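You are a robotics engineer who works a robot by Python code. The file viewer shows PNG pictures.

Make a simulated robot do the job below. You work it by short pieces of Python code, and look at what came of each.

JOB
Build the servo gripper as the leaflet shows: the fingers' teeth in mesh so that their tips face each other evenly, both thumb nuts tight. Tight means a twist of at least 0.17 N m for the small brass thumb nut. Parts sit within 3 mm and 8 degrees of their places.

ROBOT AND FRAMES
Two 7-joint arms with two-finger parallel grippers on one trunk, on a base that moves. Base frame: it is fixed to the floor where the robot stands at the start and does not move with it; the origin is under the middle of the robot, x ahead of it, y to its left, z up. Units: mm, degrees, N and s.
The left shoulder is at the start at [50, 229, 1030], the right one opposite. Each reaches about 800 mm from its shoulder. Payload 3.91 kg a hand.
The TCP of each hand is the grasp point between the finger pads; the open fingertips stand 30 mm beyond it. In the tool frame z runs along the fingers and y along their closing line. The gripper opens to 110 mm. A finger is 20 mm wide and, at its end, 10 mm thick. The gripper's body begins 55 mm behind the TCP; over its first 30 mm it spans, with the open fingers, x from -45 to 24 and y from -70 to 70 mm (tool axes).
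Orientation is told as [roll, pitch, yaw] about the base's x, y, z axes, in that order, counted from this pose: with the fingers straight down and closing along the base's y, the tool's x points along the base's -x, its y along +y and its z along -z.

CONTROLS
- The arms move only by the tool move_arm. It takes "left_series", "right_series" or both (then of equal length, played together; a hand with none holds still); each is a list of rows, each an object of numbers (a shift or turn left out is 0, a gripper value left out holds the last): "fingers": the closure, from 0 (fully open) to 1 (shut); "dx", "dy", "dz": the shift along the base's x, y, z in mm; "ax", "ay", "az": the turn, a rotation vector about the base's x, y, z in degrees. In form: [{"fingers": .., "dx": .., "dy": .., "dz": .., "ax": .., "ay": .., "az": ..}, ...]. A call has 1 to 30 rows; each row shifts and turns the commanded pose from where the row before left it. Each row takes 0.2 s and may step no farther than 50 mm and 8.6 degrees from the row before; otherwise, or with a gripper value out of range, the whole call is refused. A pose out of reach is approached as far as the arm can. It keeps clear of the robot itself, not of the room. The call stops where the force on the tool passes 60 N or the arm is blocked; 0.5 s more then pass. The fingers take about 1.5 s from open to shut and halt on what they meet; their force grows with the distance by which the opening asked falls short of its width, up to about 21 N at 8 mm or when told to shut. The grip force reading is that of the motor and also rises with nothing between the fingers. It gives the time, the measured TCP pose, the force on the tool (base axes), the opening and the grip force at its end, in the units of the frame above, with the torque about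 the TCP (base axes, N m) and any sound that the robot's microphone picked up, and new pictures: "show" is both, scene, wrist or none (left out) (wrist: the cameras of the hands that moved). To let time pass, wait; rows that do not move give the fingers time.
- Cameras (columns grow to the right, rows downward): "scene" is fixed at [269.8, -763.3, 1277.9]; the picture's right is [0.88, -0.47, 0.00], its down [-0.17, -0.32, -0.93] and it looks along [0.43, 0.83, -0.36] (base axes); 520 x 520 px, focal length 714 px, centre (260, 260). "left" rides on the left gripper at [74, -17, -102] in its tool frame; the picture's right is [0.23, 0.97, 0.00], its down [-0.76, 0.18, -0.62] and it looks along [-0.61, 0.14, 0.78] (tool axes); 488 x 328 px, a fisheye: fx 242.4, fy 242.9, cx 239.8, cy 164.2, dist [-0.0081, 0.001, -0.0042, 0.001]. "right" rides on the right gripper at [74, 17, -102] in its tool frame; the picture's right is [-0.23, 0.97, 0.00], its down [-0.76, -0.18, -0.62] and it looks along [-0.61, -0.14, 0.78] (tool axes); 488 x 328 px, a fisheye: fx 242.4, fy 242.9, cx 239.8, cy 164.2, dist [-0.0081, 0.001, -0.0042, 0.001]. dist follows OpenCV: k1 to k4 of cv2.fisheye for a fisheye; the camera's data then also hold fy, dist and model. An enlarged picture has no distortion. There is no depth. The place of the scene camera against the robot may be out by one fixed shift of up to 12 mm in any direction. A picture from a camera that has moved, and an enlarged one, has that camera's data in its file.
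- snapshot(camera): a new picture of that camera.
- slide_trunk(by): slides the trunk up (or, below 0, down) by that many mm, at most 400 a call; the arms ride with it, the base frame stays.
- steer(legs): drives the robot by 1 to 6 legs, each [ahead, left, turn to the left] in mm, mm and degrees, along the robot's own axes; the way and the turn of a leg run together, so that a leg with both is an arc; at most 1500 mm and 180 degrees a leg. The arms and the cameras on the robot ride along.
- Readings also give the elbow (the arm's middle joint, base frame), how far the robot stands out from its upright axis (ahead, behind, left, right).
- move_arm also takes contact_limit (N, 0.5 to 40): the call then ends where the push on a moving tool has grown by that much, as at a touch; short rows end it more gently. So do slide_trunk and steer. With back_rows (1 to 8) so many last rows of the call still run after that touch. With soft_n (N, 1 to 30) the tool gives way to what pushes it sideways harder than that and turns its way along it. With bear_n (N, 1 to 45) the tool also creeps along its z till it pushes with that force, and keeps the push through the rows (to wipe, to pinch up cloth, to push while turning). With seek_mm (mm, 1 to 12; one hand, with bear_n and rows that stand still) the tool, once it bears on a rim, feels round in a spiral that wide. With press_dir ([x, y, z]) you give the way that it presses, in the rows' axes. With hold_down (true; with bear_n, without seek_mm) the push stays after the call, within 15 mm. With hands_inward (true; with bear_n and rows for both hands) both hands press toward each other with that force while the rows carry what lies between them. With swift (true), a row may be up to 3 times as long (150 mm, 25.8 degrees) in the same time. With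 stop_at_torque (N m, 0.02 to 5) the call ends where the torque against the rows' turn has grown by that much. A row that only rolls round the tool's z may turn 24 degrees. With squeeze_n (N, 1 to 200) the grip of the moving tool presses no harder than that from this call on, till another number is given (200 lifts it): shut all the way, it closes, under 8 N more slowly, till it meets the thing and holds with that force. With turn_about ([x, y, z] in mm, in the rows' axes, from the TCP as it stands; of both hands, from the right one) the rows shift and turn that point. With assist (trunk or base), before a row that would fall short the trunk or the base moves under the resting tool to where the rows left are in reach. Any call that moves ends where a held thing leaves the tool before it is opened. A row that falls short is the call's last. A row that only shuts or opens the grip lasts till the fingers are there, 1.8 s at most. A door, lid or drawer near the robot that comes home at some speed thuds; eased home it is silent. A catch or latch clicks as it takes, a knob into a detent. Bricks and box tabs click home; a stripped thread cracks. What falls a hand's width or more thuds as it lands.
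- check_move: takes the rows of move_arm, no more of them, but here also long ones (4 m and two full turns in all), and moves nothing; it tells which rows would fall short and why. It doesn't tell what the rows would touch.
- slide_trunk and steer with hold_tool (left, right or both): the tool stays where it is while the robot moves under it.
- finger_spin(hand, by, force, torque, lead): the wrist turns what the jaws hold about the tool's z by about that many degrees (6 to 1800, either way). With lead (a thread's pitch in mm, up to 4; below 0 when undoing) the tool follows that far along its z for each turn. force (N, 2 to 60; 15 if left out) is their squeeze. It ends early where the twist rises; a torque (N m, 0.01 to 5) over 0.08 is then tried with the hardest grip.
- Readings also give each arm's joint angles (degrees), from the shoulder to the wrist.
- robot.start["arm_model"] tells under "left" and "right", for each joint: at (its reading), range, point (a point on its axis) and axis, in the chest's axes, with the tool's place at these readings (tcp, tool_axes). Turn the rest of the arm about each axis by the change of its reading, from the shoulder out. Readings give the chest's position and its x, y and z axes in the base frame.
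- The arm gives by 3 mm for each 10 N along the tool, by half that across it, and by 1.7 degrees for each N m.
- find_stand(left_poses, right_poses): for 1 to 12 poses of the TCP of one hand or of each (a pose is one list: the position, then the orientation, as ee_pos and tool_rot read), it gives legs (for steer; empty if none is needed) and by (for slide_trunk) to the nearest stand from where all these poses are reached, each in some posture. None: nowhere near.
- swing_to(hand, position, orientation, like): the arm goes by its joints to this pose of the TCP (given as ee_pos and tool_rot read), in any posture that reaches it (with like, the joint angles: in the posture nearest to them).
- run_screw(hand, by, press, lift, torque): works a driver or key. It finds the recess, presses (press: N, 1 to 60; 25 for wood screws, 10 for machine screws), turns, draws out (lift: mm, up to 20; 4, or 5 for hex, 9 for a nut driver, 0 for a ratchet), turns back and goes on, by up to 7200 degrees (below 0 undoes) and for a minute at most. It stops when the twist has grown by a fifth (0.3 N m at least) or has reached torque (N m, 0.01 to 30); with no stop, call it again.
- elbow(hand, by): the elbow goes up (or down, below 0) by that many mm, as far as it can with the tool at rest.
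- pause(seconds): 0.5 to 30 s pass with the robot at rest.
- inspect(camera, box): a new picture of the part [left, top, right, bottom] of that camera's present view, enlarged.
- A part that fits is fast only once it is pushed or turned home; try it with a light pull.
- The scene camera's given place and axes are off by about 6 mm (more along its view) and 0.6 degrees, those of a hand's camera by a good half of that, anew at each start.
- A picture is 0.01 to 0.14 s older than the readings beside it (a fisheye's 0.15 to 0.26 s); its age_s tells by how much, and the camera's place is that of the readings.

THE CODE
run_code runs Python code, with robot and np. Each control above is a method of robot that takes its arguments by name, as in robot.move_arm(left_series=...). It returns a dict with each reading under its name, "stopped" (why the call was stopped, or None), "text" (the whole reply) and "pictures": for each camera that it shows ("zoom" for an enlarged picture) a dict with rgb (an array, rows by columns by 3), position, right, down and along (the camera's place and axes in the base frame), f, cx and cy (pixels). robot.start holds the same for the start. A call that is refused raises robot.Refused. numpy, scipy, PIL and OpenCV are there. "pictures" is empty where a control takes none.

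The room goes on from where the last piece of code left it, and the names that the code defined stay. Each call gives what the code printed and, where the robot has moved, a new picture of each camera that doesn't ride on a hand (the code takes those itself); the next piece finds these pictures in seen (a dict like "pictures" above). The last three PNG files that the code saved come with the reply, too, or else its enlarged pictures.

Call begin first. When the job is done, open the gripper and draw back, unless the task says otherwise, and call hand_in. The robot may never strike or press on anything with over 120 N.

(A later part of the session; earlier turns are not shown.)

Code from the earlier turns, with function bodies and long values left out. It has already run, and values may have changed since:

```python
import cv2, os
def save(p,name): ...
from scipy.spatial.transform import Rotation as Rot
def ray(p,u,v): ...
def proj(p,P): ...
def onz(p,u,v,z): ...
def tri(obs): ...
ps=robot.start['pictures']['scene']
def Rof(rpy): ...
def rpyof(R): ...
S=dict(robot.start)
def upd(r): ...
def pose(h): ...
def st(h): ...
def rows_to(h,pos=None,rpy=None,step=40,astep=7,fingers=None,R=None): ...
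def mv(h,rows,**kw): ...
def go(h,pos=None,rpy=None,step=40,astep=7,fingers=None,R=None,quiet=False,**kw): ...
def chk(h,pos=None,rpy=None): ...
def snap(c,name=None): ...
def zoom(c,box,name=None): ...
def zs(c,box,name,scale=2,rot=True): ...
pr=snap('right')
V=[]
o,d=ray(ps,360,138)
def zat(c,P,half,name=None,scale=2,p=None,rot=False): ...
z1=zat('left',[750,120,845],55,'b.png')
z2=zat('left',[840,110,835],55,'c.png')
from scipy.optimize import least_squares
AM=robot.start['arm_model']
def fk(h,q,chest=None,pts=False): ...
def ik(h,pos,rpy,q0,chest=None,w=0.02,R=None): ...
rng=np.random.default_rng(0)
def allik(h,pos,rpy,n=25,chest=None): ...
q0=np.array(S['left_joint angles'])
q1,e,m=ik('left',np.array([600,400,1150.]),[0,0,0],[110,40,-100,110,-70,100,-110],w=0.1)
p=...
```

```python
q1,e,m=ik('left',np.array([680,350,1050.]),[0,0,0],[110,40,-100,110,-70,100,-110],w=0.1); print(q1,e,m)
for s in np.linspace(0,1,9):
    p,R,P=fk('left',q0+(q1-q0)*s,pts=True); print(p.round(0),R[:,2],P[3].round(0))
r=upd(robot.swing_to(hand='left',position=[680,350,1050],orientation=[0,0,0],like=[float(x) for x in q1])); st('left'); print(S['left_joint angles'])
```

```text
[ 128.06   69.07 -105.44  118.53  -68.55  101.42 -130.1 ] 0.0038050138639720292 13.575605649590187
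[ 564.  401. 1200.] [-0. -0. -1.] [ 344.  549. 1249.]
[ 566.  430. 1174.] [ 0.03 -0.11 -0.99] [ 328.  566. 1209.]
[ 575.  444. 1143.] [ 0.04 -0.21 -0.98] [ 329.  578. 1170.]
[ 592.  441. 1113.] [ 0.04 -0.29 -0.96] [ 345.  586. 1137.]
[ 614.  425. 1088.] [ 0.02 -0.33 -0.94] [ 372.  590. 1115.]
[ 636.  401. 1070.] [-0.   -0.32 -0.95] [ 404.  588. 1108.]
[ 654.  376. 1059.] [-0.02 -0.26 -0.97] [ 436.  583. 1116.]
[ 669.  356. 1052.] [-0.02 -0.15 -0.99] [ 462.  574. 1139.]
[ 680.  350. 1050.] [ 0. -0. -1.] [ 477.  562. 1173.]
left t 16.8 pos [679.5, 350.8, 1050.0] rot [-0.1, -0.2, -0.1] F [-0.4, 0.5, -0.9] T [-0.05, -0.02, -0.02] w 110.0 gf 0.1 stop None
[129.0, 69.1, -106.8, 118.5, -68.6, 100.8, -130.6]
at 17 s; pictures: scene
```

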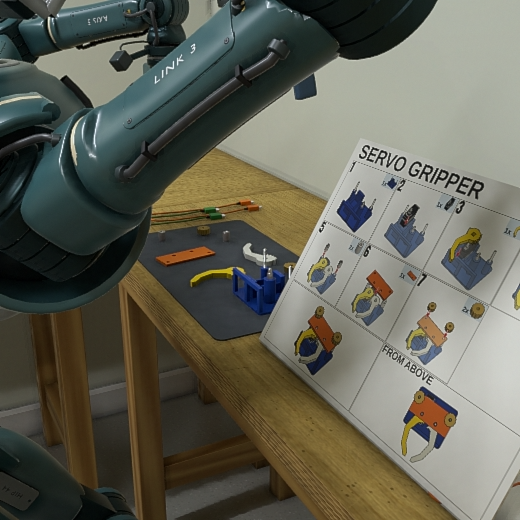

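```python
def tag(p,h):
    p['h']=h; p['tp'],p['tR']=pose(h); return p
def snap(c,name=None):
    p=robot.snapshot(camera=c)['pictures'][c]
    if c!='scene': tag(p,c)
    if name: save(p,name)
    return p
def zoom(c,box,name=None):
    p=robot.inspect(camera=c,box=[int(round(b)) for b in box])['pictures']['zoom']
    if c!='scene': tag(p,c)
    if name: save(p,name)
    return p
print(tri([(z1,140,440),(V[0],98,83)]),tri([(z1,826,634),(V[0],162,94)]),tri([(z1,366,275),(V[0],117,66)]))
CV=[]
poses=[([720,150,970],[0,0,0]),([760,150,970],[0,10,0]),([700,160,960],[0,-15,0]),([770,200,970],[0,0,-45]),([770,190,970],[0,0,-90]),([740,170,970],[0,0,40])]
for P,rpy in poses:
    go('left',P,rpy); upd(robot.pause(seconds=0.5))
    p=snap('left'); 
    print('   cam in tool',p['tR'].T@(p['position']-p['tp']),(p['tR'].T@p['along']*1000).round(1),(p['tR'].T@p['right']*1000).round(1),S['left_joint angles'])
    CV.append(p)
    if len(CV)==1: break
save(p,'a.png')
```

```text
(array([ 726.12,  138.07, 1001.53]), [20.38, 20.38]) (array([ 710.44,  195.68, 1039.81]), [20.15, 20.15]) (array([715.36, 150.83, 975.43]), [14.14, 14.14])
left t 18.5 pos [721.5, 148.8, 970.3] rot [0.2, 0.0, -0.1] F [0.2, 0.6, 0.4] T [-0.01, 0.01, -0.01] w 110.0 gf 0.0 stop None
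   cam in tool [  73.84  -17.1  -101.56] [-607.6  141.4  781.5] [227.3 973.8   0.6] [115.8, 32.0, -108.4, 111.0, -70.9, 79.1, -106.5]
at 19 s; pictures: scene, a.png
```

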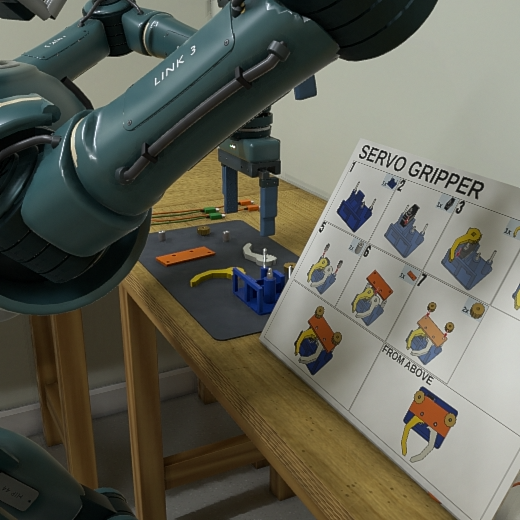

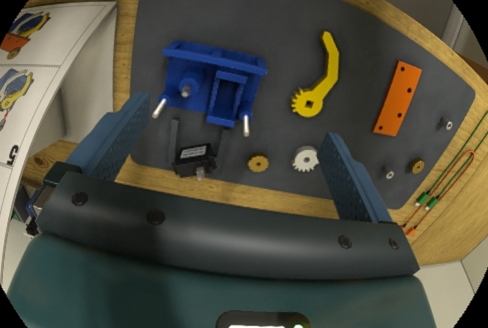

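```python
p=CV[0]
F={}
F['B']=tri([(z1,70,220),(V[0],98,83),(p,155,115)]); F['A']=tri([(z1,413,317),(V[0],162,94),(p,246,133)]); F['P']=tri([(z1,183,137.5),(V[0],117,66),(p,185,94)])
F['S']=tri([(z2,317,320),(p,200,176)])
for k in F: print(k,F[k])
F={k:v[0] for k,v in F.items()}
F['N']=onz(p,258,163,832); F['W']=onz(p,306,158,830); F['Y']=onz(p,310,103,830)
print(F)
def views(keys,half=40):
    p=snap('left'); out={'full':p}
    for k in keys:
        u,v=proj(p,F[k])[0]
        if 15<u<473 and 15<v<205: out[k]=zat('left',F[k],half,p=p)
    return out
CV=[views('ABPSNWY')]
for P,rpy in poses[1:]:
    go('left',P,rpy); upd(robot.pause(seconds=0.5))
    v=views('ABPSNWY'); p=v['full']
    print('   cam in tool',p['tR'].T@(p['position']-p['tp']),(p['tR'].T@p['along']*1000).round(1),(p['tR'].T@p['right']*1000).round(1),S['left_joint angles'],list(v))
    CV.append(v)
save(np.vstack([np.hstack([c['full']['rgb'] for c in CV[i:i+2]]) for i in (0,2,4)]),'a.png')
```

```text
B (array([753.5 ,  80.62, 888.42]), [0.62, 0.99, 0.39])
A (array([755.  , 163.01, 890.46]), [1.19, 1.76, 1.39])
P (array([731.22, 104.92, 885.08]), [0.69, 1.45, 0.96])
S (array([834.29, 128.43, 866.6 ]), [0.37, 0.37])
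{'B': array([753.5 ,  80.62, 888.42]), 'A': array([755.  , 163.01, 890.46]), 'P': array([731.22, 104.92, 885.08]), 'S': array([834.29, 128.43, 866.6 ]), 'N': array([827.22, 197.41, 832.  ]), 'W': array([806.98, 256.46, 830.  ]), 'Y': array([733.8 , 232.36, 830.  ])}
left t 19.9 pos [760.9, 148.4, 969.2] rot [0.1, 10.4, 0.4] F [0.4, -0.2, 0.1] T [0.01, -0.04, -0.03] w 110.0 gf 0.1 stop None
   cam in tool [  73.68  -15.44 -101.69] [-607.7  141.9  781.3] [226.8 974.   -0.3] [110.7, 27.2, -107.3, 93.7, -63.0, 86.6, -118.2] ['full', 'A', 'B', 'P', 'S', 'N', 'W', 'Y']
left t 21.8 pos [700.0, 161.0, 960.7] rot [0.0, -15.1, -0.2] F [0.4, -0.3, -0.2] T [-0.03, -0.02, 0.01] w 110.0 gf 0.0 stop None
   cam in tool [  74.26  -17.64 -102.28] [-606.5  143.5  782. ] [228.7 973.5  -1.2] [119.7, 36.3, -111.8, 127.5, -88.4, 72.7, -91.3] ['full', 'A', 'B', 'P', 'S', 'N', 'W', 'Y']
left t 24.1 pos [768.3, 201.4, 969.5] rot [0.0, 0.2, -45.1] F [0.1, 0.1, 0.2] T [-0.01, -0.01, 0.03] w 110.0 gf 0.1 stop None
   cam in tool [  73.25  -16.9  -100.64] [-608.2  139.1  781.4] [225.6 974.2   2.3] [112.7, 37.8, -108.5, 103.3, -73.4, 82.3, -163.4] ['full', 'A', 'B', 'P', 'S', 'N', 'W', 'Y']
left t 25.7 pos [770.8, 198.0, 967.7] rot [-0.1, 0.0, -57.4] F [-0.2, 0.7, -0.9] T [-0.03, -0.02, -0.01] w 110.0 gf 0.0 stop None
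   cam in tool [  75.89  -16.4  -102.5 ] [-607.2  142.9  781.6] [230.3 973.1   1.1] [90.9, 38.7, -80.3, 102.9, -87.0, 99.8, -172.6] ['full', 'A', 'B', 'P', 'S', 'N', 'W', 'Y']
left t 29.5 pos [739.0, 171.8, 972.6] rot [0.0, 0.0, 40.4] F [-0.4, -0.2, 0.4] T [0.0, 0.0, 0.0] w 110.0 gf 0.0 stop None
   cam in tool [  73.85  -16.98 -103.17] [-610.3  140.   779.6] [224.9 974.3   1.2] [92.2, 36.6, -81.3, 108.7, -85.2, 98.8, -67.1] ['full', 'A', 'B', 'P', 'S', 'N', 'W', 'Y']
at 30 s; pictures: scene, a.png
```

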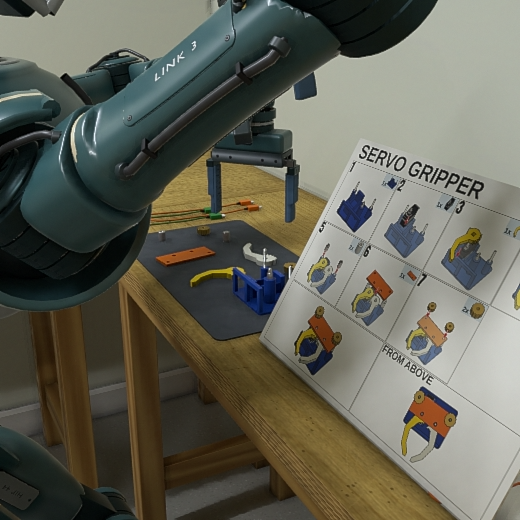

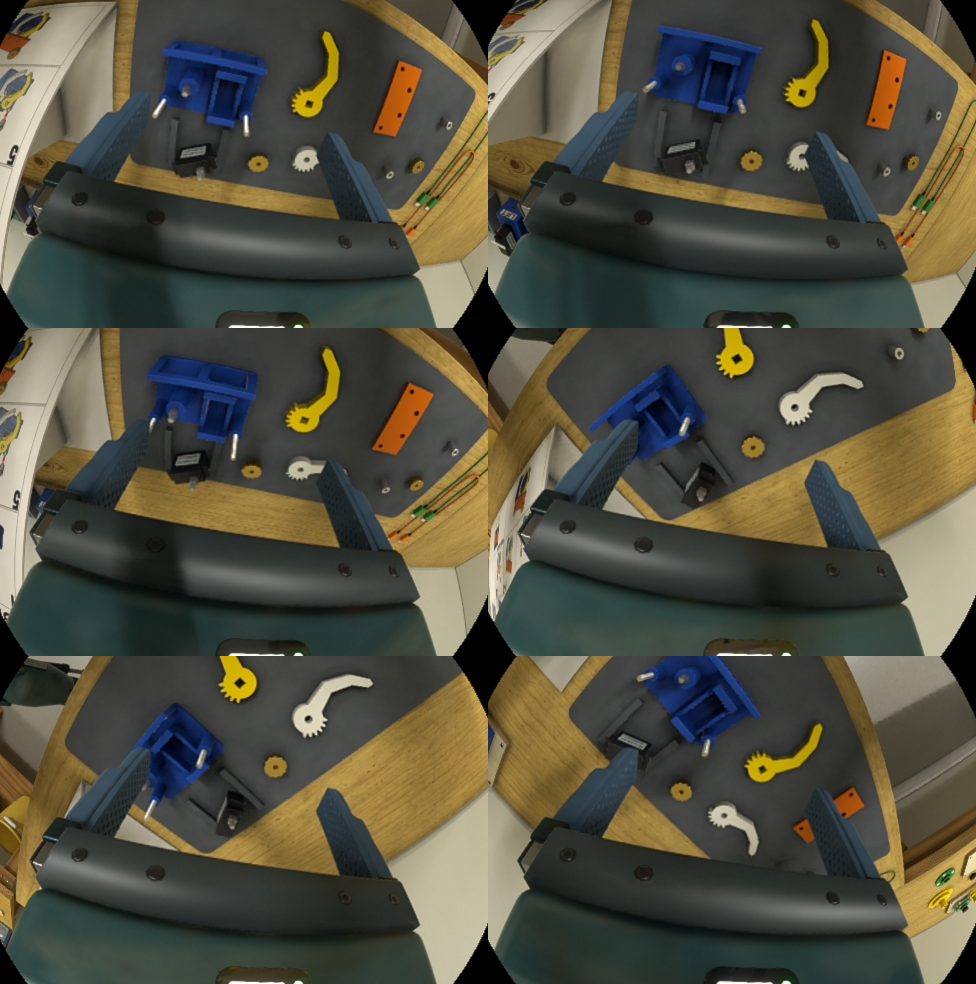

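```python
def crop(p,uv,h=40,s=2):
    u,v=int(round(uv[0])),int(round(uv[1]))
    im=cv2.copyMakeBorder(p['rgb'],200,200,200,200,cv2.BORDER_CONSTANT)
    u=min(max(u,-100),590); v=min(max(v,-100),590)
    c=im[v+200-h:v+200+h,u+200-h:u+200+h]
    return cv2.resize(c,None,fx=s,fy=s,interpolation=cv2.INTER_CUBIC),(u-h,v-h)
ORG={}
rowsI=[]
for k in 'ABPSNWY':
    row=[]
    for i,c in enumerate(CV):
        if k in c:
            im,o=crop(c[k],proj(c[k],F[k])[0],40,2); ORG[k,i]=o
        else: im=np.zeros((160,160,3),np.uint8)
        im=im.copy(); im[0,:]=255; im[:,0]=255
        row.append(im)
    rowsI.append(np.hstack(row))
save(np.vstack(rowsI),'a.png')
```

```text
at 30 s; pictures: a.png
```

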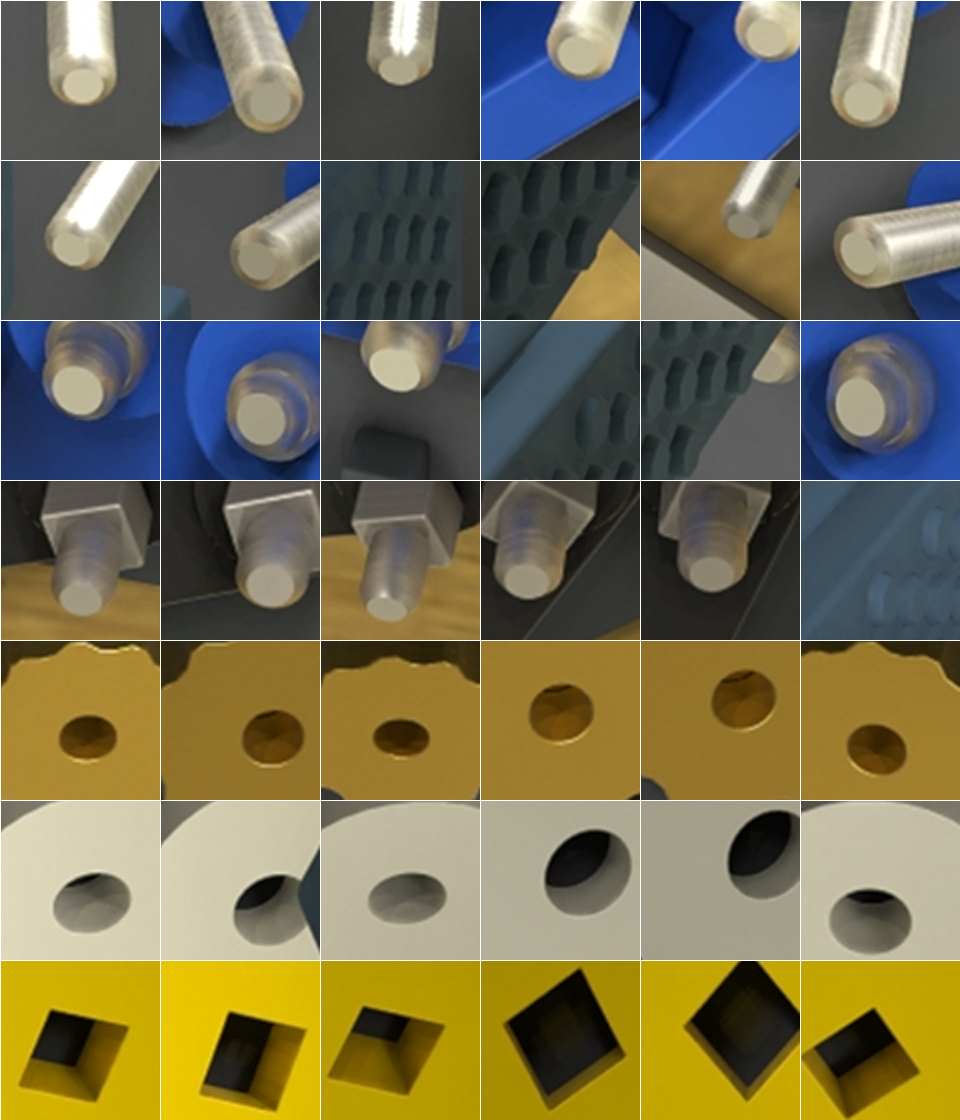

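```python
clicks={'A':{0:(82,86),1:(269,102),2:(398,71),3:(578,56),4:(768,37),5:(864,103)},
'B':{0:(74,246),1:(258,259),4:(743,224),5:(858,254)},
'P':{0:(74,390),1:(261,419),2:(396,371),5:(860,406)},
'S':{0:(80,600),1:(268,583),2:(386,609),3:(527,580),4:(712,574)},
'N':{0:(88,738),1:(273,738),2:(401,738),3:(561,713),4:(743,700),5:(877,749)},
'W':{0:(92,902),2:(407,898),3:(588,872),5:(870,921)},
'Y':{0:(74,1055.2),1:(253,1060.7),2:(386,1050.5),3:(564.7,1039),5:(861,1063.5)}}
OBS=[]
for r_,k in enumerate('ABPSNWY'):
    for i,(x,y) in clicks[k].items():
        o=ORG[k,i]; OBS.append((k,i,CV[i][k],o[0]+(x-160*i+.5)/2-.5,o[1]+(y-160*r_+.5)/2-.5))
def axes(p): return np.stack([p['right'],p['down'],p['along']],1).astype(float)
# are repeated snapshots identical in pose?
a=snap('left');b=snap('left'); print(a['position'],b['position'],CV[5]['full']['position'],CV[5]['A']['position'])
def corr(p,x,Rt=None):
    Rt=p['tR'] if Rt is None else Rt
    dR=Rt@Rot.from_rotvec(np.radians(x[3:6])).as_matrix()@Rt.T
    q=dict(p); q['position']=np.array(p['position'])+Rt@x[:3]
    for k in('right','down','along'): q[k]=dR@np.array(p[k])
    return q
keys='ABPSNWY'
def res(x,per=False):
    out=[]
    for k,i,p,u,v in OBS:
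        q=corr(p,x[:6])
        if per: q['position']=q['position']+x[27+3*i:30+3*i]
        P=x[6+3*keys.index(k):9+3*keys.index(k)]
        out+=list(proj(q,P)[0]-[u,v])
    if per: out+=list(x[27:]/0.7)
    return np.r_[out,x[:3]/4,x[3:6]/0.4]
x0=np.r_[np.zeros(6),np.concatenate([F[k] for k in keys])]
s=least_squares(res,x0); print(s.x[:6],np.sqrt(np.mean(s.fun[:-6]**2))); print(s.x[6:].reshape(-1,3))
print(s.fun[:-6].reshape(-1,2).T.round(1))
s2=least_squares(res,np.r_[s.x,np.zeros(18)],kwargs=dict(per=True)); print(s2.x[:6],np.sqrt(np.mean(s2.fun[:2*len(OBS)]**2))); print(s2.x[6:].reshape(-1,3))
```

```text
[ 694.2  111.2 1075.4] [ 694.2  111.2 1075.4] [ 694.2  111.2 1075.4] [ 694.2  111.2 1075.4]
[-2.78 -1.49  2.2  -0.58  0.24 -0.76] 3.873245100143692
[[757.45 165.78 887.49]
 [757.51  82.41 884.2 ]
 [734.44 106.11 879.27]
 [831.   132.46 874.84]
 [826.2  200.96 835.39]
 [807.41 259.82 832.15]
 [734.94 233.12 832.22]]
[[ 3.8 -8.3  8.1  8.  -7.4  0.5  4.7 -6.1 -0.8  2.1  4.5 -9.   5.6  0.4
   2.8 -7.1  4.5  6.8 -7.2  1.6 -7.4  4.   6.3 -6.2 -1.2 -0.9  0.9  0.6
  -1.2  0.9 -7.2  3.8  1.  -1.1]
 [ 1.2 -0.7  1.2 -0.3  4.  -3.7  0.9  2.1 -1.2 -1.   2.4 -1.8  0.5 -2.2
   0.6  0.2  0.6 -1.3  0.8  1.3 -1.5  2.7 -2.8  0.1  0.8  0.3  3.2 -2.2
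  -2.7  1.8 -2.7  5.  -3.8 -2.1]]
[-2.56  1.73  0.37  0.09  0.26 -0.17] 0.3944157681951229
[[757.53 165.8  888.63]
 [756.19  82.39 887.76]
 [734.09 106.18 880.44]
 [831.   131.6  876.09]
 [826.85 199.96 835.64]
 [809.69 260.47 830.44]
 [736.17 233.92 830.54]
 [  0.06   0.61  -0.06]
 [ -0.11  -1.53  -0.04]
 [ -0.07   1.11   0.23]
 [  0.4    1.13   0.44]
 [ -0.43  -1.1    0.34]
 [  0.15  -0.23  -0.91]]
at 30 s; pictures: none, as the robot has not moved
```

```python
def nominal(h):
    s=-1 if h=='left' else 1
    return np.array([73.9,17.*s,-101.9])
def meanaxes(ps_):
    return Rot.from_matrix([p['tR'].T@axes(p) for p in ps_]).mean().as_matrix()
CA={'left':meanaxes([c['full'] for c in CV])}
print(CA['left'].T.round(4))
def rebase(p,full,wp,wr):
    # blend camera-reported pose (w=0) with TCP-derived pose (w=1)
    h=full['h']; q=dict(p)
    pos=full['tp']+full['tR']@nominal(h); A=full['tR']@CA[h]
    q['position']=(1-wp)*np.array(full['position'])+wp*pos
    U,_,Vt=np.linalg.svd(axes(full)); dR=Rot.from_rotvec(wr*Rot.from_matrix(A@(U@Vt).T).as_rotvec()).as_matrix()
    for k in('right','down','along'): q[k]=dR@np.array(p[k])
    return q
OBS0=list(OBS)
for wp,wr in[(0,0),(.5,0),(1,0),(0,1),(.5,.5),(1,1),(1,.5)]:
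    OBS=[(k,i,rebase(p,CV[i]['full'],wp,wr),u,v) for k,i,p,u,v in OBS0]
    s=least_squares(res,x0); print(wp,wr,s.x[:6],np.sqrt(np.mean(s.fun[:-6]**2)))
OBS=OBS0
```

```text
[[ 0.23  0.97  0.  ]
 [-0.76  0.18 -0.62]
 [-0.61  0.14  0.78]]
0 0 [-2.78 -1.49  2.2  -0.58  0.24 -0.76] 3.873245100143692
0.5 0 [-2.7  -0.51  1.31 -0.32  0.31 -0.6 ] 2.5809835349115655
1 0 [-2.42  0.4   0.3  -0.09  0.34 -0.45] 1.7344840353019897
0 1 [-1.45 -2.95  1.03 -0.54 -0.19 -1.48] 3.576650923317515
0.5 0.5 [-2.07 -1.18  0.71 -0.29  0.11 -0.95] 2.361291676914587
1 1 [-1.21 -0.83 -0.96 -0.   -0.04 -1.13] 1.4879314670656432
1 0.5 [-1.82 -0.21 -0.33 -0.05  0.15 -0.78] 1.4972653875266033
at 30 s; pictures: none, as the robot has not moved
```

```python
print(robot.snapshot(camera='left').keys())
poses2=[([760,200,970],[0,0,90]),([800,180,970],[0,0,135]),([800,160,965],[0,0,180]),([800,170,960],[0,15,180]),([790,190,970],[0,0,225])]
for P,rpy in poses2:
    R=Rof([0,0,rpy[2]]); R=Rot.from_euler('y',rpy[1],degrees=True).as_matrix()@R
    go('left',P,R=R); upd(robot.pause(seconds=0.5))
    v=views('ABPSNWY'); p=v['full']
    print('   cam in tool',p['tR'].T@(p['position']-p['tp']),S['left_joint angles'],list(v))
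    CV.append(v)
save(np.vstack([np.hstack([c['full']['rgb'] for c in (CV+CV[-1:])[i:i+2]]) for i in (6,8,10)]),'a.png')
for j,k in enumerate(keys): F[k]=s2.x[6+3*j:9+3*j]
rowsI=[]
for k in keys:
    row=[]
    for i,c in enumerate(CV):
        if i<6: continue
        if k in c:
            im,o=crop(c[k],proj(corr(rebase(c[k],c['full'],1,.75),s2.x[:6]),F[k])[0],40,2); ORG[k,i]=o
        else: im=np.zeros((160,160,3),np.uint8)
        im=im.copy(); im[0,:]=255; im[:,0]=255
        row.append(im)
    rowsI.append(np.hstack(row))
save(np.vstack(rowsI),'b.png')
```

```text
dict_keys(['stopped', 'text', 'taken', 'pictures'])
left t 32.1 pos [760.3, 200.1, 968.8] rot [-0.1, -0.2, 89.9] F [-0.1, 0.1, -0.7] T [0.03, -0.01, 0.01] w 110.0 gf 0.0 stop None
   cam in tool [  74.35  -16.97 -102.73] [92.0, 39.8, -82.0, 105.7, -86.1, 98.7, -23.7] ['full', 'A', 'N', 'W', 'Y']
left t 34.3 pos [799.0, 178.8, 971.6] rot [0.1, -0.2, 135.3] F [0.1, -0.3, 0.0] T [-0.01, 0.01, -0.01] w 110.0 gf 0.1 stop None
   cam in tool [  75.09  -16.93 -102.03] [94.8, 33.1, -85.5, 94.3, -85.3, 96.8, 16.7] ['full', 'A', 'B', 'P', 'S', 'N', 'W', 'Y']
left t 36.5 pos [801.5, 159.9, 965.3] rot [-0.4, 0.2, -179.8] F [0.3, 0.4, -0.4] T [-0.03, 0.0, -0.03] w 110.0 gf 0.0 stop None
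   cam in tool [  74.03  -16.81 -101.5 ] [94.9, 29.9, -86.6, 92.8, -85.8, 95.9, 63.4] ['full', 'A', 'B', 'P', 'S', 'N', 'W', 'Y']
left t 37.9 pos [801.5, 169.0, 959.5] rot [0.2, -15.2, -180.0] F [0.3, 0.1, -0.2] T [0.0, 0.01, -0.01] w 110.0 gf 0.1 stop None
   cam in tool [  73.54  -17.74 -102.56] [92.7, 26.4, -86.1, 80.0, -75.9, 104.0, 56.0] ['full', 'A', 'B', 'P', 'S', 'N', 'W', 'Y']
left t 40.3 pos [789.2, 190.3, 969.3] rot [0.1, -0.2, -134.5] F [-0.6, 0.6, 0.1] T [0.01, 0.0, 0.02] w 110.0 gf 0.0 stop None
   cam in tool [  75.23  -18.26 -103.16] [96.4, 36.3, -87.6, 98.0, -83.9, 95.2, 107.5] ['full', 'A', 'B', 'P', 'S', 'N', 'Y']
at 41 s; pictures: scene, a.png, b.png
```

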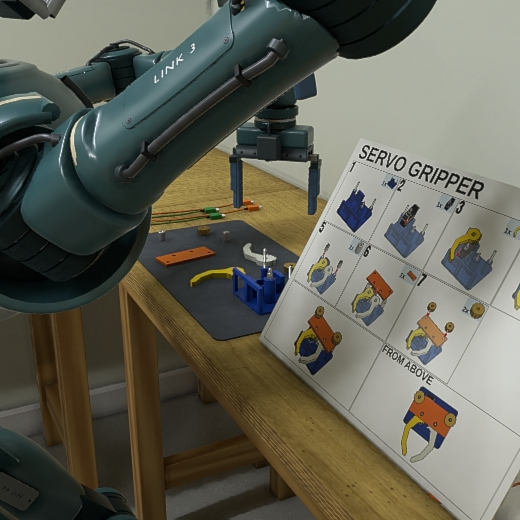

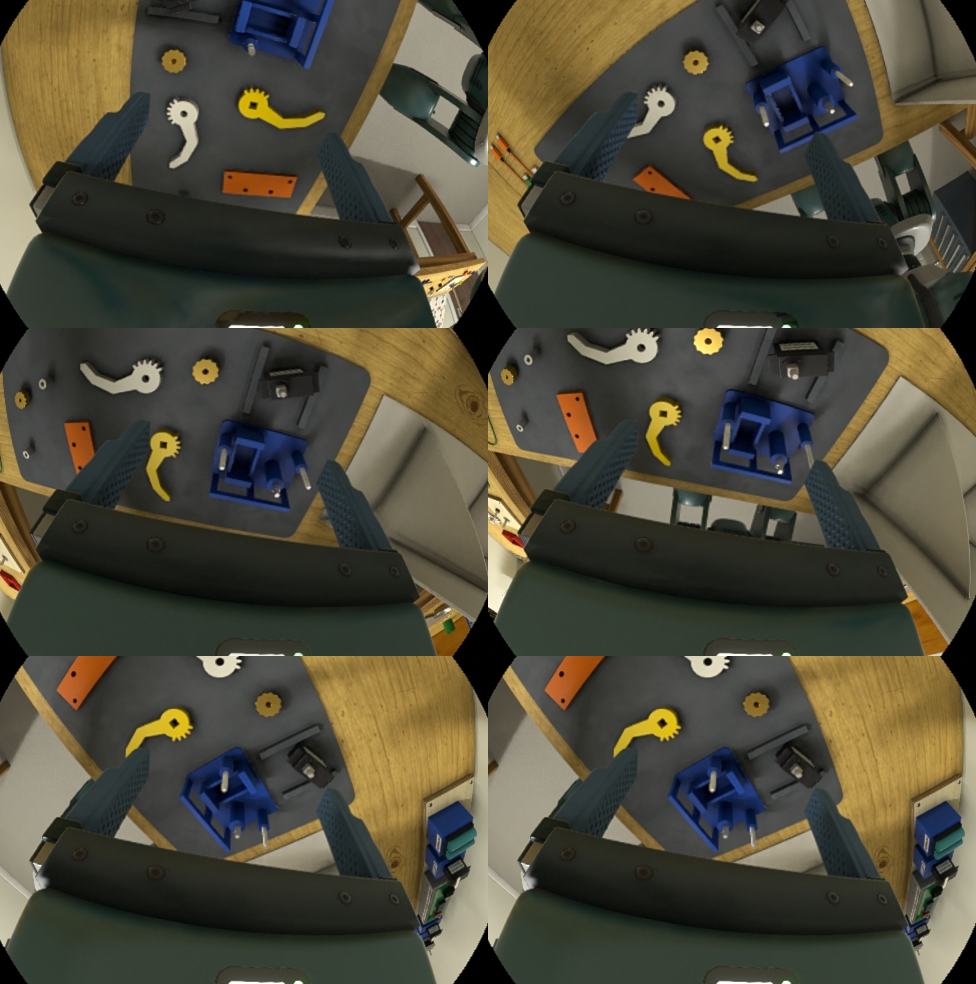

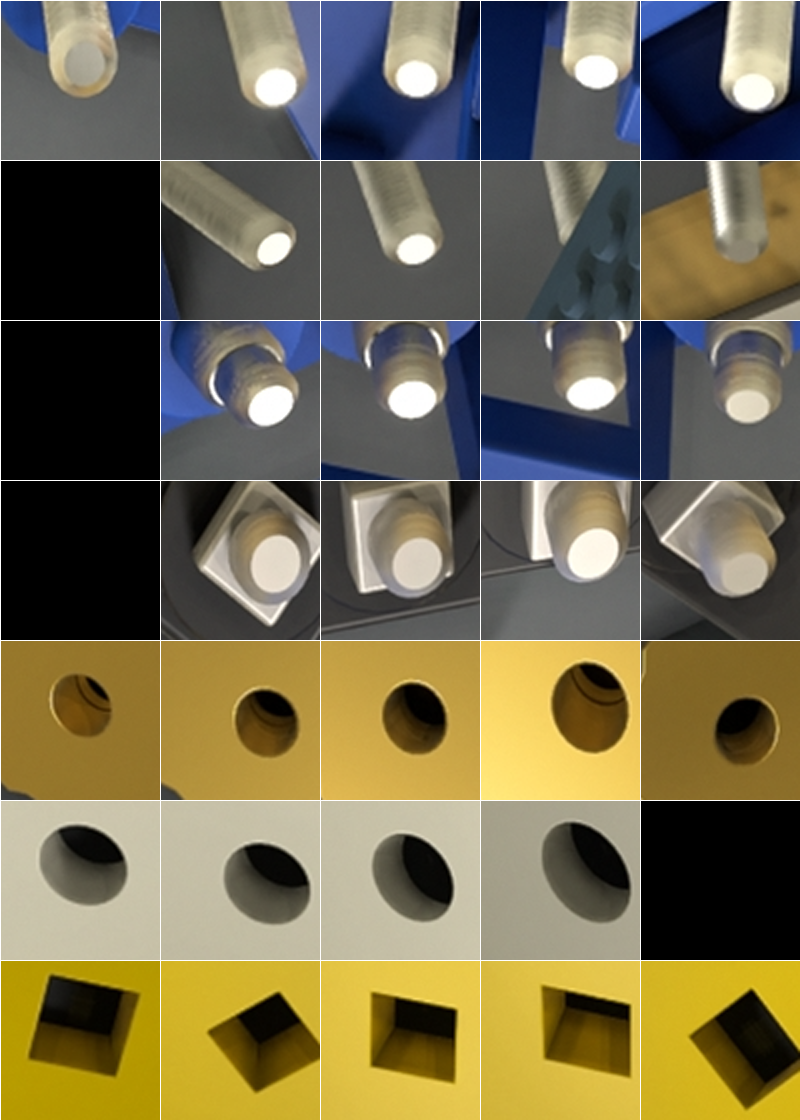

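```python
clicks2={'A':{6:(85,62),7:(275,87),8:(416,78),9:(596,72),10:(753,91)},
'B':{7:(274,248),8:(416,249),10:(740,250)},
'P':{7:(270,404),8:(412,399),9:(591,393),10:(748,406)},
'S':{7:(275,563),8:(417,563),9:(592,553),10:(744,573)},
'N':{6:(81,705),7:(266,722),8:(415,717),9:(590,707),10:(746,731)},
'W':{6:(84,865),7:(267,883),8:(413,877),9:(586,872)},
'Y':{6:(83.5,1025.5),7:(268.5,1042.5),8:(414,1037.5),9:(587.5,1031.5),10:(750,1049)}}
OBS0=OBS0[:34]
for r_,k in enumerate(keys):
    for i,(x,y) in clicks2[k].items():
        o=ORG[k,i]; OBS0.append((k,i,CV[i][k],o[0]+(x-160*(i-6)+.5)/2-.5,o[1]+(y-160*r_+.5)/2-.5))
x0=np.r_[np.zeros(6),np.concatenate([F[k] for k in keys])]
for wp,wr in[(0,0),(.5,0),(1,0),(0,1),(.5,.5),(.75,.5),(1,1),(1,.5)]:
    OBS=[(k,i,rebase(p,CV[i]['full'],wp,wr),u,v) for k,i,p,u,v in OBS0]
    s=least_squares(res,x0); print(wp,wr,s.x[:6],np.sqrt(np.mean(s.fun[:-6]**2)))
def res2(x,sp=0.5,sr=0.1):
    out=[];n=len(CV)
    for k,i,p,u,v in OBS:
        q=corr(corr(p,x[:6]),x[27+6*i:33+6*i])
        out+=list((proj(q,x[6+3*keys.index(k):9+3*keys.index(k)])[0]-[u,v])/0.5)
    e=x[27:].reshape(-1,6)/[sp,sp,sp,sr,sr,sr]
    return np.r_[out,e.ravel(),x[:3]/3,x[3:6]/0.4]
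OBS=[(k,i,rebase(p,CV[i]['full'],.75,.5),u,v) for k,i,p,u,v in OBS0]
s3=least_squares(res2,np.r_[s.x,np.zeros(6*len(CV))]); print(s3.x[:6],np.sqrt(np.mean(s3.fun[:2*len(OBS)]**2))*.5); print(s3.x[6:27].reshape(-1,3)); print(s3.x[27:].reshape(-1,6))
print(np.sqrt(np.diag(np.linalg.inv(s3.jac.T@s3.jac)))[:12])
```

```text
0 0 [-4.34  0.53  4.46  0.07  0.21 -0.39] 3.9926903889573087
0.5 0 [-4.3   0.63  4.4   0.14  0.29 -0.44] 3.2375887554997655
1 0 [-4.18  0.71  4.23  0.2   0.37 -0.5 ] 3.278156608368485
0 1 [-3.68  0.21  3.6  -0.01 -0.03 -0.57] 3.7996582173694704
0.5 0.5 [-3.97  0.49  3.97  0.1   0.18 -0.53] 3.0048894852824333
0.75 0.5 [-3.93  0.54  3.89  0.13  0.22 -0.55] 2.903658319192799
1 1 [-3.57  0.44  3.34  0.12  0.15 -0.66] 3.018142355146715
1 0.5 [-3.87  0.58  3.78  0.16  0.26 -0.58] 3.0424244331221133
[-3.17  1.31  1.72  0.22  0.18 -0.24] 0.3227898037529508
[[757.86 164.68 888.57]
 [756.44  81.96 888.39]
 [734.72 105.45 880.42]
 [830.82 130.81 876.44]
 [826.83 198.65 835.87]
 [809.6  258.73 830.57]
 [736.62 232.17 830.64]]
[[-0.34  0.39  0.27  0.02  0.02 -0.01]
 [-0.04 -0.21  0.07  0.03  0.    0.08]
 [ 0.32  0.32 -0.25 -0.04 -0.01 -0.09]
 [-0.52  0.79  0.39 -0.04 -0.04 -0.03]
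 [ 0.15 -0.22 -1.13 -0.04  0.01 -0.  ]
 [ 0.57 -0.55  0.22  0.04 -0.02  0.  ]
 [ 0.16  0.29 -0.15 -0.06  0.05 -0.  ]
 [ 0.27 -0.71  0.8   0.04  0.05  0.05]
 [-0.1   0.37 -0.01 -0.04  0.01 -0.03]
 [-0.58  0.    0.05  0.03 -0.03  0.07]
 [ 0.01 -0.43 -0.22  0.06 -0.02 -0.05]]
[0.59 0.4  1.65 0.04 0.05 0.2  0.2  0.2  1.26 0.38 0.59 1.26]
at 41 s; pictures: none, as the robot has not moved
```

```python
XC={'left':s3.x[:6].copy(),'right':np.zeros(6)}
for j,k in enumerate(keys): F[k]=s3.x[6+3*j:9+3*j].copy()
CVf=[{k:corr(corr(rebase(p,c['full'],.75,.5),XC['left']),s3.x[27+6*i:33+6*i]) for k,p in c.items()} for i,c in enumerate(CV)]
CA['right']=pr['tR'].T@axes(pr)
LAST={}
def cam(c,name=None):
    p=snap(c,name)
    if c=='scene': return p
    LAST[c]=p
    return corr(rebase(p,p,.5,.5),XC[c])
def cz(c,P,half=40,name=None,scale=1,fresh=False):
    if c=='scene': return zat(c,P,half,name,scale)
    f=cam(c); raw=LAST[c]
    z=zat(c,P,half,name,scale,p=f)
    return corr(rebase(z,raw,.5,.5),XC[c])
def ortho(p,cx,cy,z,half=40,res=0.1,grid=10,marks=()):
    # top view: image up = +x, image left = +y
    n=int(2*half/res); a=(np.arange(n)+.5)*res-half
    Y,X=np.meshgrid(cy-a,cx-a)
    uv=proj(p,np.stack([X.ravel(),Y.ravel(),np.full(n*n,z)],1)).astype(np.float32).reshape(n,n,2)
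    im=cv2.remap(p['rgb'],uv[...,0],uv[...,1],cv2.INTER_CUBIC).copy()
    if grid:
        ov=im.copy()
        for g in np.arange(np.ceil((cx-half)/grid)*grid,cx+half,grid):
            r_=int(round((cx+half-g)/res-.5)); cv2.line(ov,(0,r_),(n,r_),(0,255,0),1); cv2.putText(im,'%d'%g,(2,r_-2),0,.4,(255,80,80),1); cv2.putText(ov,'%d'%g,(2,r_-2),0,.4,(255,80,80),1)
        for g in np.arange(np.ceil((cy-half)/grid)*grid,cy+half,grid):
            c_=int(round((cy+half-g)/res-.5)); cv2.line(ov,(c_,0),(c_,n),(0,255,0),1); cv2.putText(im,'%d'%g,(c_+2,12),0,.4,(255,80,80),1); cv2.putText(ov,'%d'%g,(c_+2,12),0,.4,(255,80,80),1)
        im=cv2.addWeighted(im,.75,ov,.25,0)
    for m in marks:
        cv2.drawMarker(im,(int(round((cy+half-m[1])/res-.5)),int(round((cx+half-m[0])/res-.5))),(255,0,0),cv2.MARKER_CROSS,11,1)
    return im
def br(im,g=0.6): return (255*(im/255.)**g).astype(np.uint8)
save(np.vstack([np.hstack([br(CV[i]['S']['rgb']) for i in ii]) for ii in((0,3),(8,10))]),'a.png')
save(np.vstack([np.hstack([br(CV[i][k]['rgb']) for i,k in ii]) for ii in(((0,'A'),(3,'A')),((8,'A'),(8,'P')))]),'b.png')
```

```text
Traceback (most recent call last):
  File "code22", line 5, in <module>
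    CA['right']=pr['tR'].T@axes(pr)
                ~~^^^^^^
KeyError: 'tR'
at 41 s; pictures: none, as the robot has not moved
```

```python
pr=snap('right'); CA['right']=pr['tR'].T@axes(pr)
Mx=np.diag([1,-1,1.]); print(CA['right'].T, (Mx@CA['left']@np.diag([-1,1,1.])).T)
CA['right']=Mx@CA['left']@np.diag([-1,1,1.])
LAST={}
def cam(c,name=None):
    p=snap(c,name)
    if c=='scene': return p
    LAST[c]=p
    return corr(rebase(p,p,.5,.5),XC[c])
def cz(c,P,half=40,name=None,scale=1,fresh=False):
    if c=='scene': return zat(c,P,half,name,scale)
    f=cam(c); raw=LAST[c]
    z=zat(c,P,half,name,scale,p=f)
    return corr(rebase(z,raw,.5,.5),XC[c])
def ortho(p,cx,cy,z,half=40,res=0.1,grid=10,marks=()):
    # top view: image up = +x, image left = +y
    n=int(round(2*half/res)); a=(np.arange(n)+.5)*res-half
    Y,X=np.meshgrid(cy-a,cx-a)
    uv=proj(p,np.stack([X.ravel(),Y.ravel(),np.full(n*n,z)],1)).astype(np.float32).reshape(n,n,2)
    im=cv2.remap(p['rgb'],uv[...,0],uv[...,1],cv2.INTER_CUBIC).copy()
    if grid:
        ov=im.copy()
        for g in np.arange(np.ceil((cx-half)/grid)*grid,cx+half,grid):
            r_=int(round((cx+half-g)/res-.5)); cv2.line(ov,(0,r_),(n,r_),(0,255,0),1); cv2.putText(im,'%d'%g,(2,r_-2),0,.4,(255,80,80),1); cv2.putText(ov,'%d'%g,(2,r_-2),0,.4,(255,80,80),1)
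        for g in np.arange(np.ceil((cy-half)/grid)*grid,cy+half,grid):
            c_=int(round((cy+half-g)/res-.5)); cv2.line(ov,(c_,0),(c_,n),(0,255,0),1); cv2.putText(im,'%d'%g,(c_+2,12),0,.4,(255,80,80),1); cv2.putText(ov,'%d'%g,(c_+2,12),0,.4,(255,80,80),1)
        im=cv2.addWeighted(im,.75,ov,.25,0)
    for m in marks:
        cv2.drawMarker(im,(int(round((cy+half-m[1])/res-.5)),int(round((cx+half-m[0])/res-.5))),(255,0,0),cv2.MARKER_CROSS,11,1)
    return im
def br(im,g=0.6): return (255*(im/255.)**g).astype(np.uint8)
save(np.vstack([np.hstack([br(CV[i]['S']['rgb']) for i in ii]) for ii in((0,3),(8,10))]),'a.png')
save(np.vstack([np.hstack([br(CV[i][k]['rgb']) for i,k in ii]) for ii in(((0,'A'),(3,'A')),((8,'A'),(8,'P')))]),'b.png')
```

```text
[[-0.23  0.97 -0.  ]
 [-0.76 -0.18 -0.62]
 [-0.61 -0.14  0.78]] [[-0.23  0.97 -0.  ]
 [-0.76 -0.18 -0.62]
 [-0.61 -0.14  0.78]]
at 41 s; pictures: a.png, b.png
```

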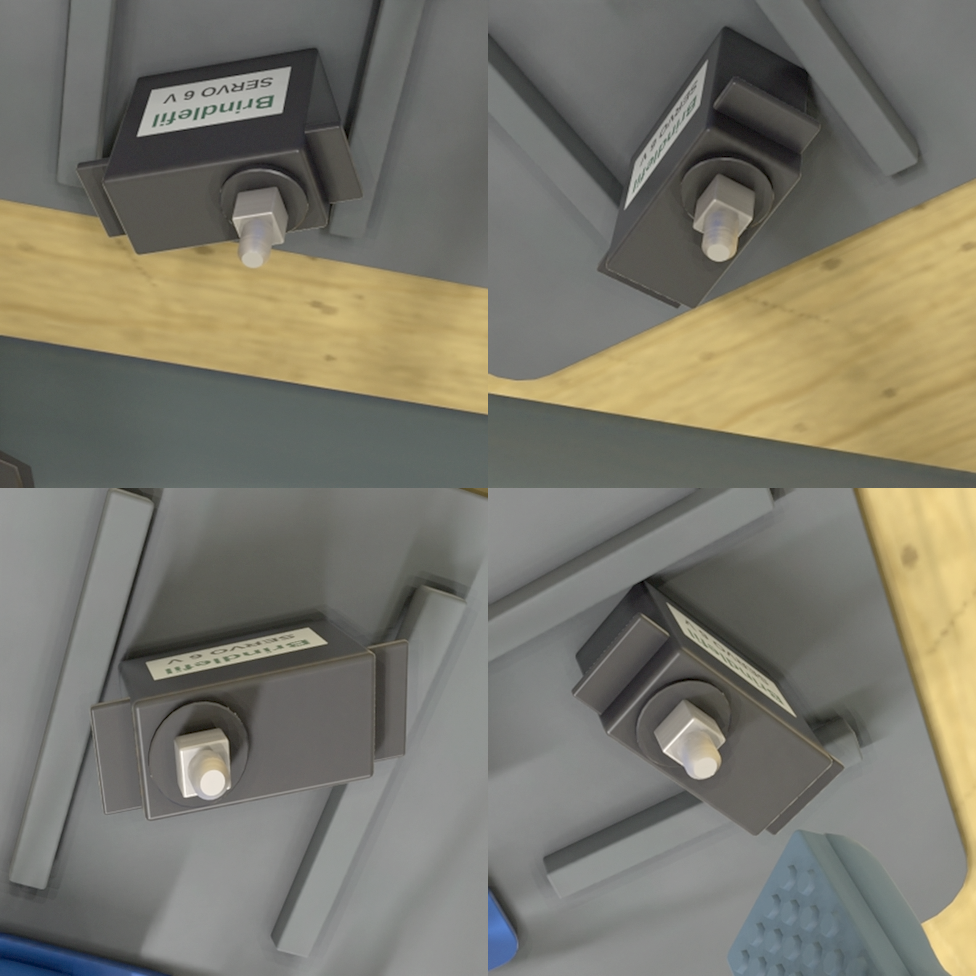

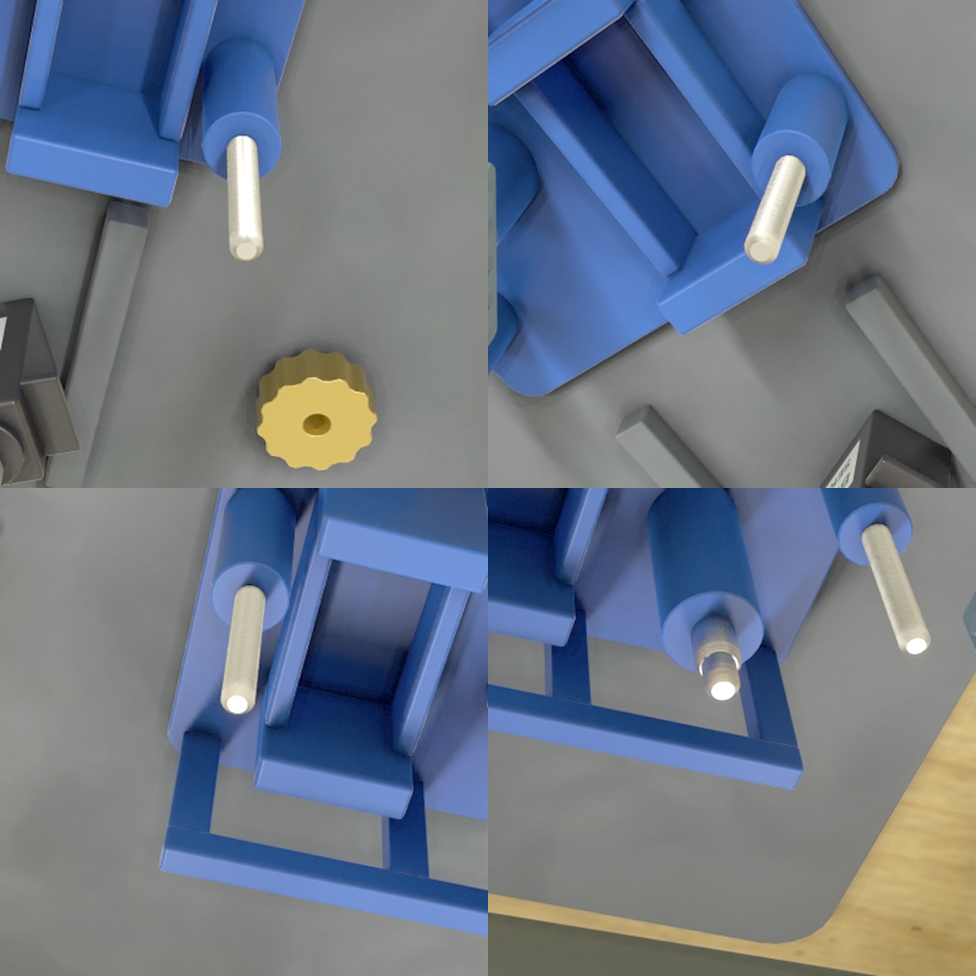

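```python
a,b,c=CVf[0]['S'],CVf[3]['S'],CVf[8]['S']
T={}
T['ff']=tri([(a,301,149),(b,219,127),(c,148,331)]);T['fb']=tri([(a,329,226),(b,313,175),(c,133,212)])
T['rf']=tri([(a,103,180),(b,119,262),(c,373,287)]);T['rb']=tri([(a,138,253),(b,206,309),(c,374,163)])
T['bot']=tri([(a,317,48),(b,236,27)])
T['fl1']=tri([(a,343,123),(c,106,325)]);T['fl2']=tri([(a,361,196),(c,91,219)]);T['fl3']=tri([(a,77,163),(c,405,266)])
for k in T: print(k,T[k])
go('left',[800,150,960],[0,0,180]); upd(robot.pause(seconds=.5))
pa=cz('left',[745,135,850],55,'a.png',2)
go('left',[770,150,960],[0,0,0]); upd(robot.pause(seconds=.5))
pb=cz('left',[745,135,850],55,'b.png',2)
```

```text
ff (array([817.94, 135.75, 857.66]), [0.42, 0.2, 0.28])
fb (array([835.93, 144.17, 857.54]), [0.33, 0.27, 0.2])
rf (array([834.37,  99.57, 857.09]), [0.28, 0.39, 0.31])
rb (array([852.32, 107.61, 857.48]), [0.3, 0.28, 0.08])
bot (array([817.56, 135.83, 823.44]), [0.16, 0.16])
fl1 (array([815.37, 142.7 , 850.55]), [0.59, 0.59])
fl2 (array([832.2 , 149.91, 851.  ]), [0.04, 0.04])
fl3 (array([837.73,  92.93, 849.98]), [0.27, 0.27])
left t 42.6 pos [799.6, 150.8, 960.7] rot [0.0, -0.3, 179.8] F [0.2, 0.3, 0.0] T [0.04, 0.01, -0.01] w 110.0 gf 0.0 stop None
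left t 48.6 pos [771.4, 149.9, 961.3] rot [-0.1, 0.1, 0.2] F [-0.2, 0.4, 0.8] T [-0.02, -0.01, 0.0] w 110.0 gf 0.0 stop None
at 49 s; pictures: scene, a.png, b.png
```

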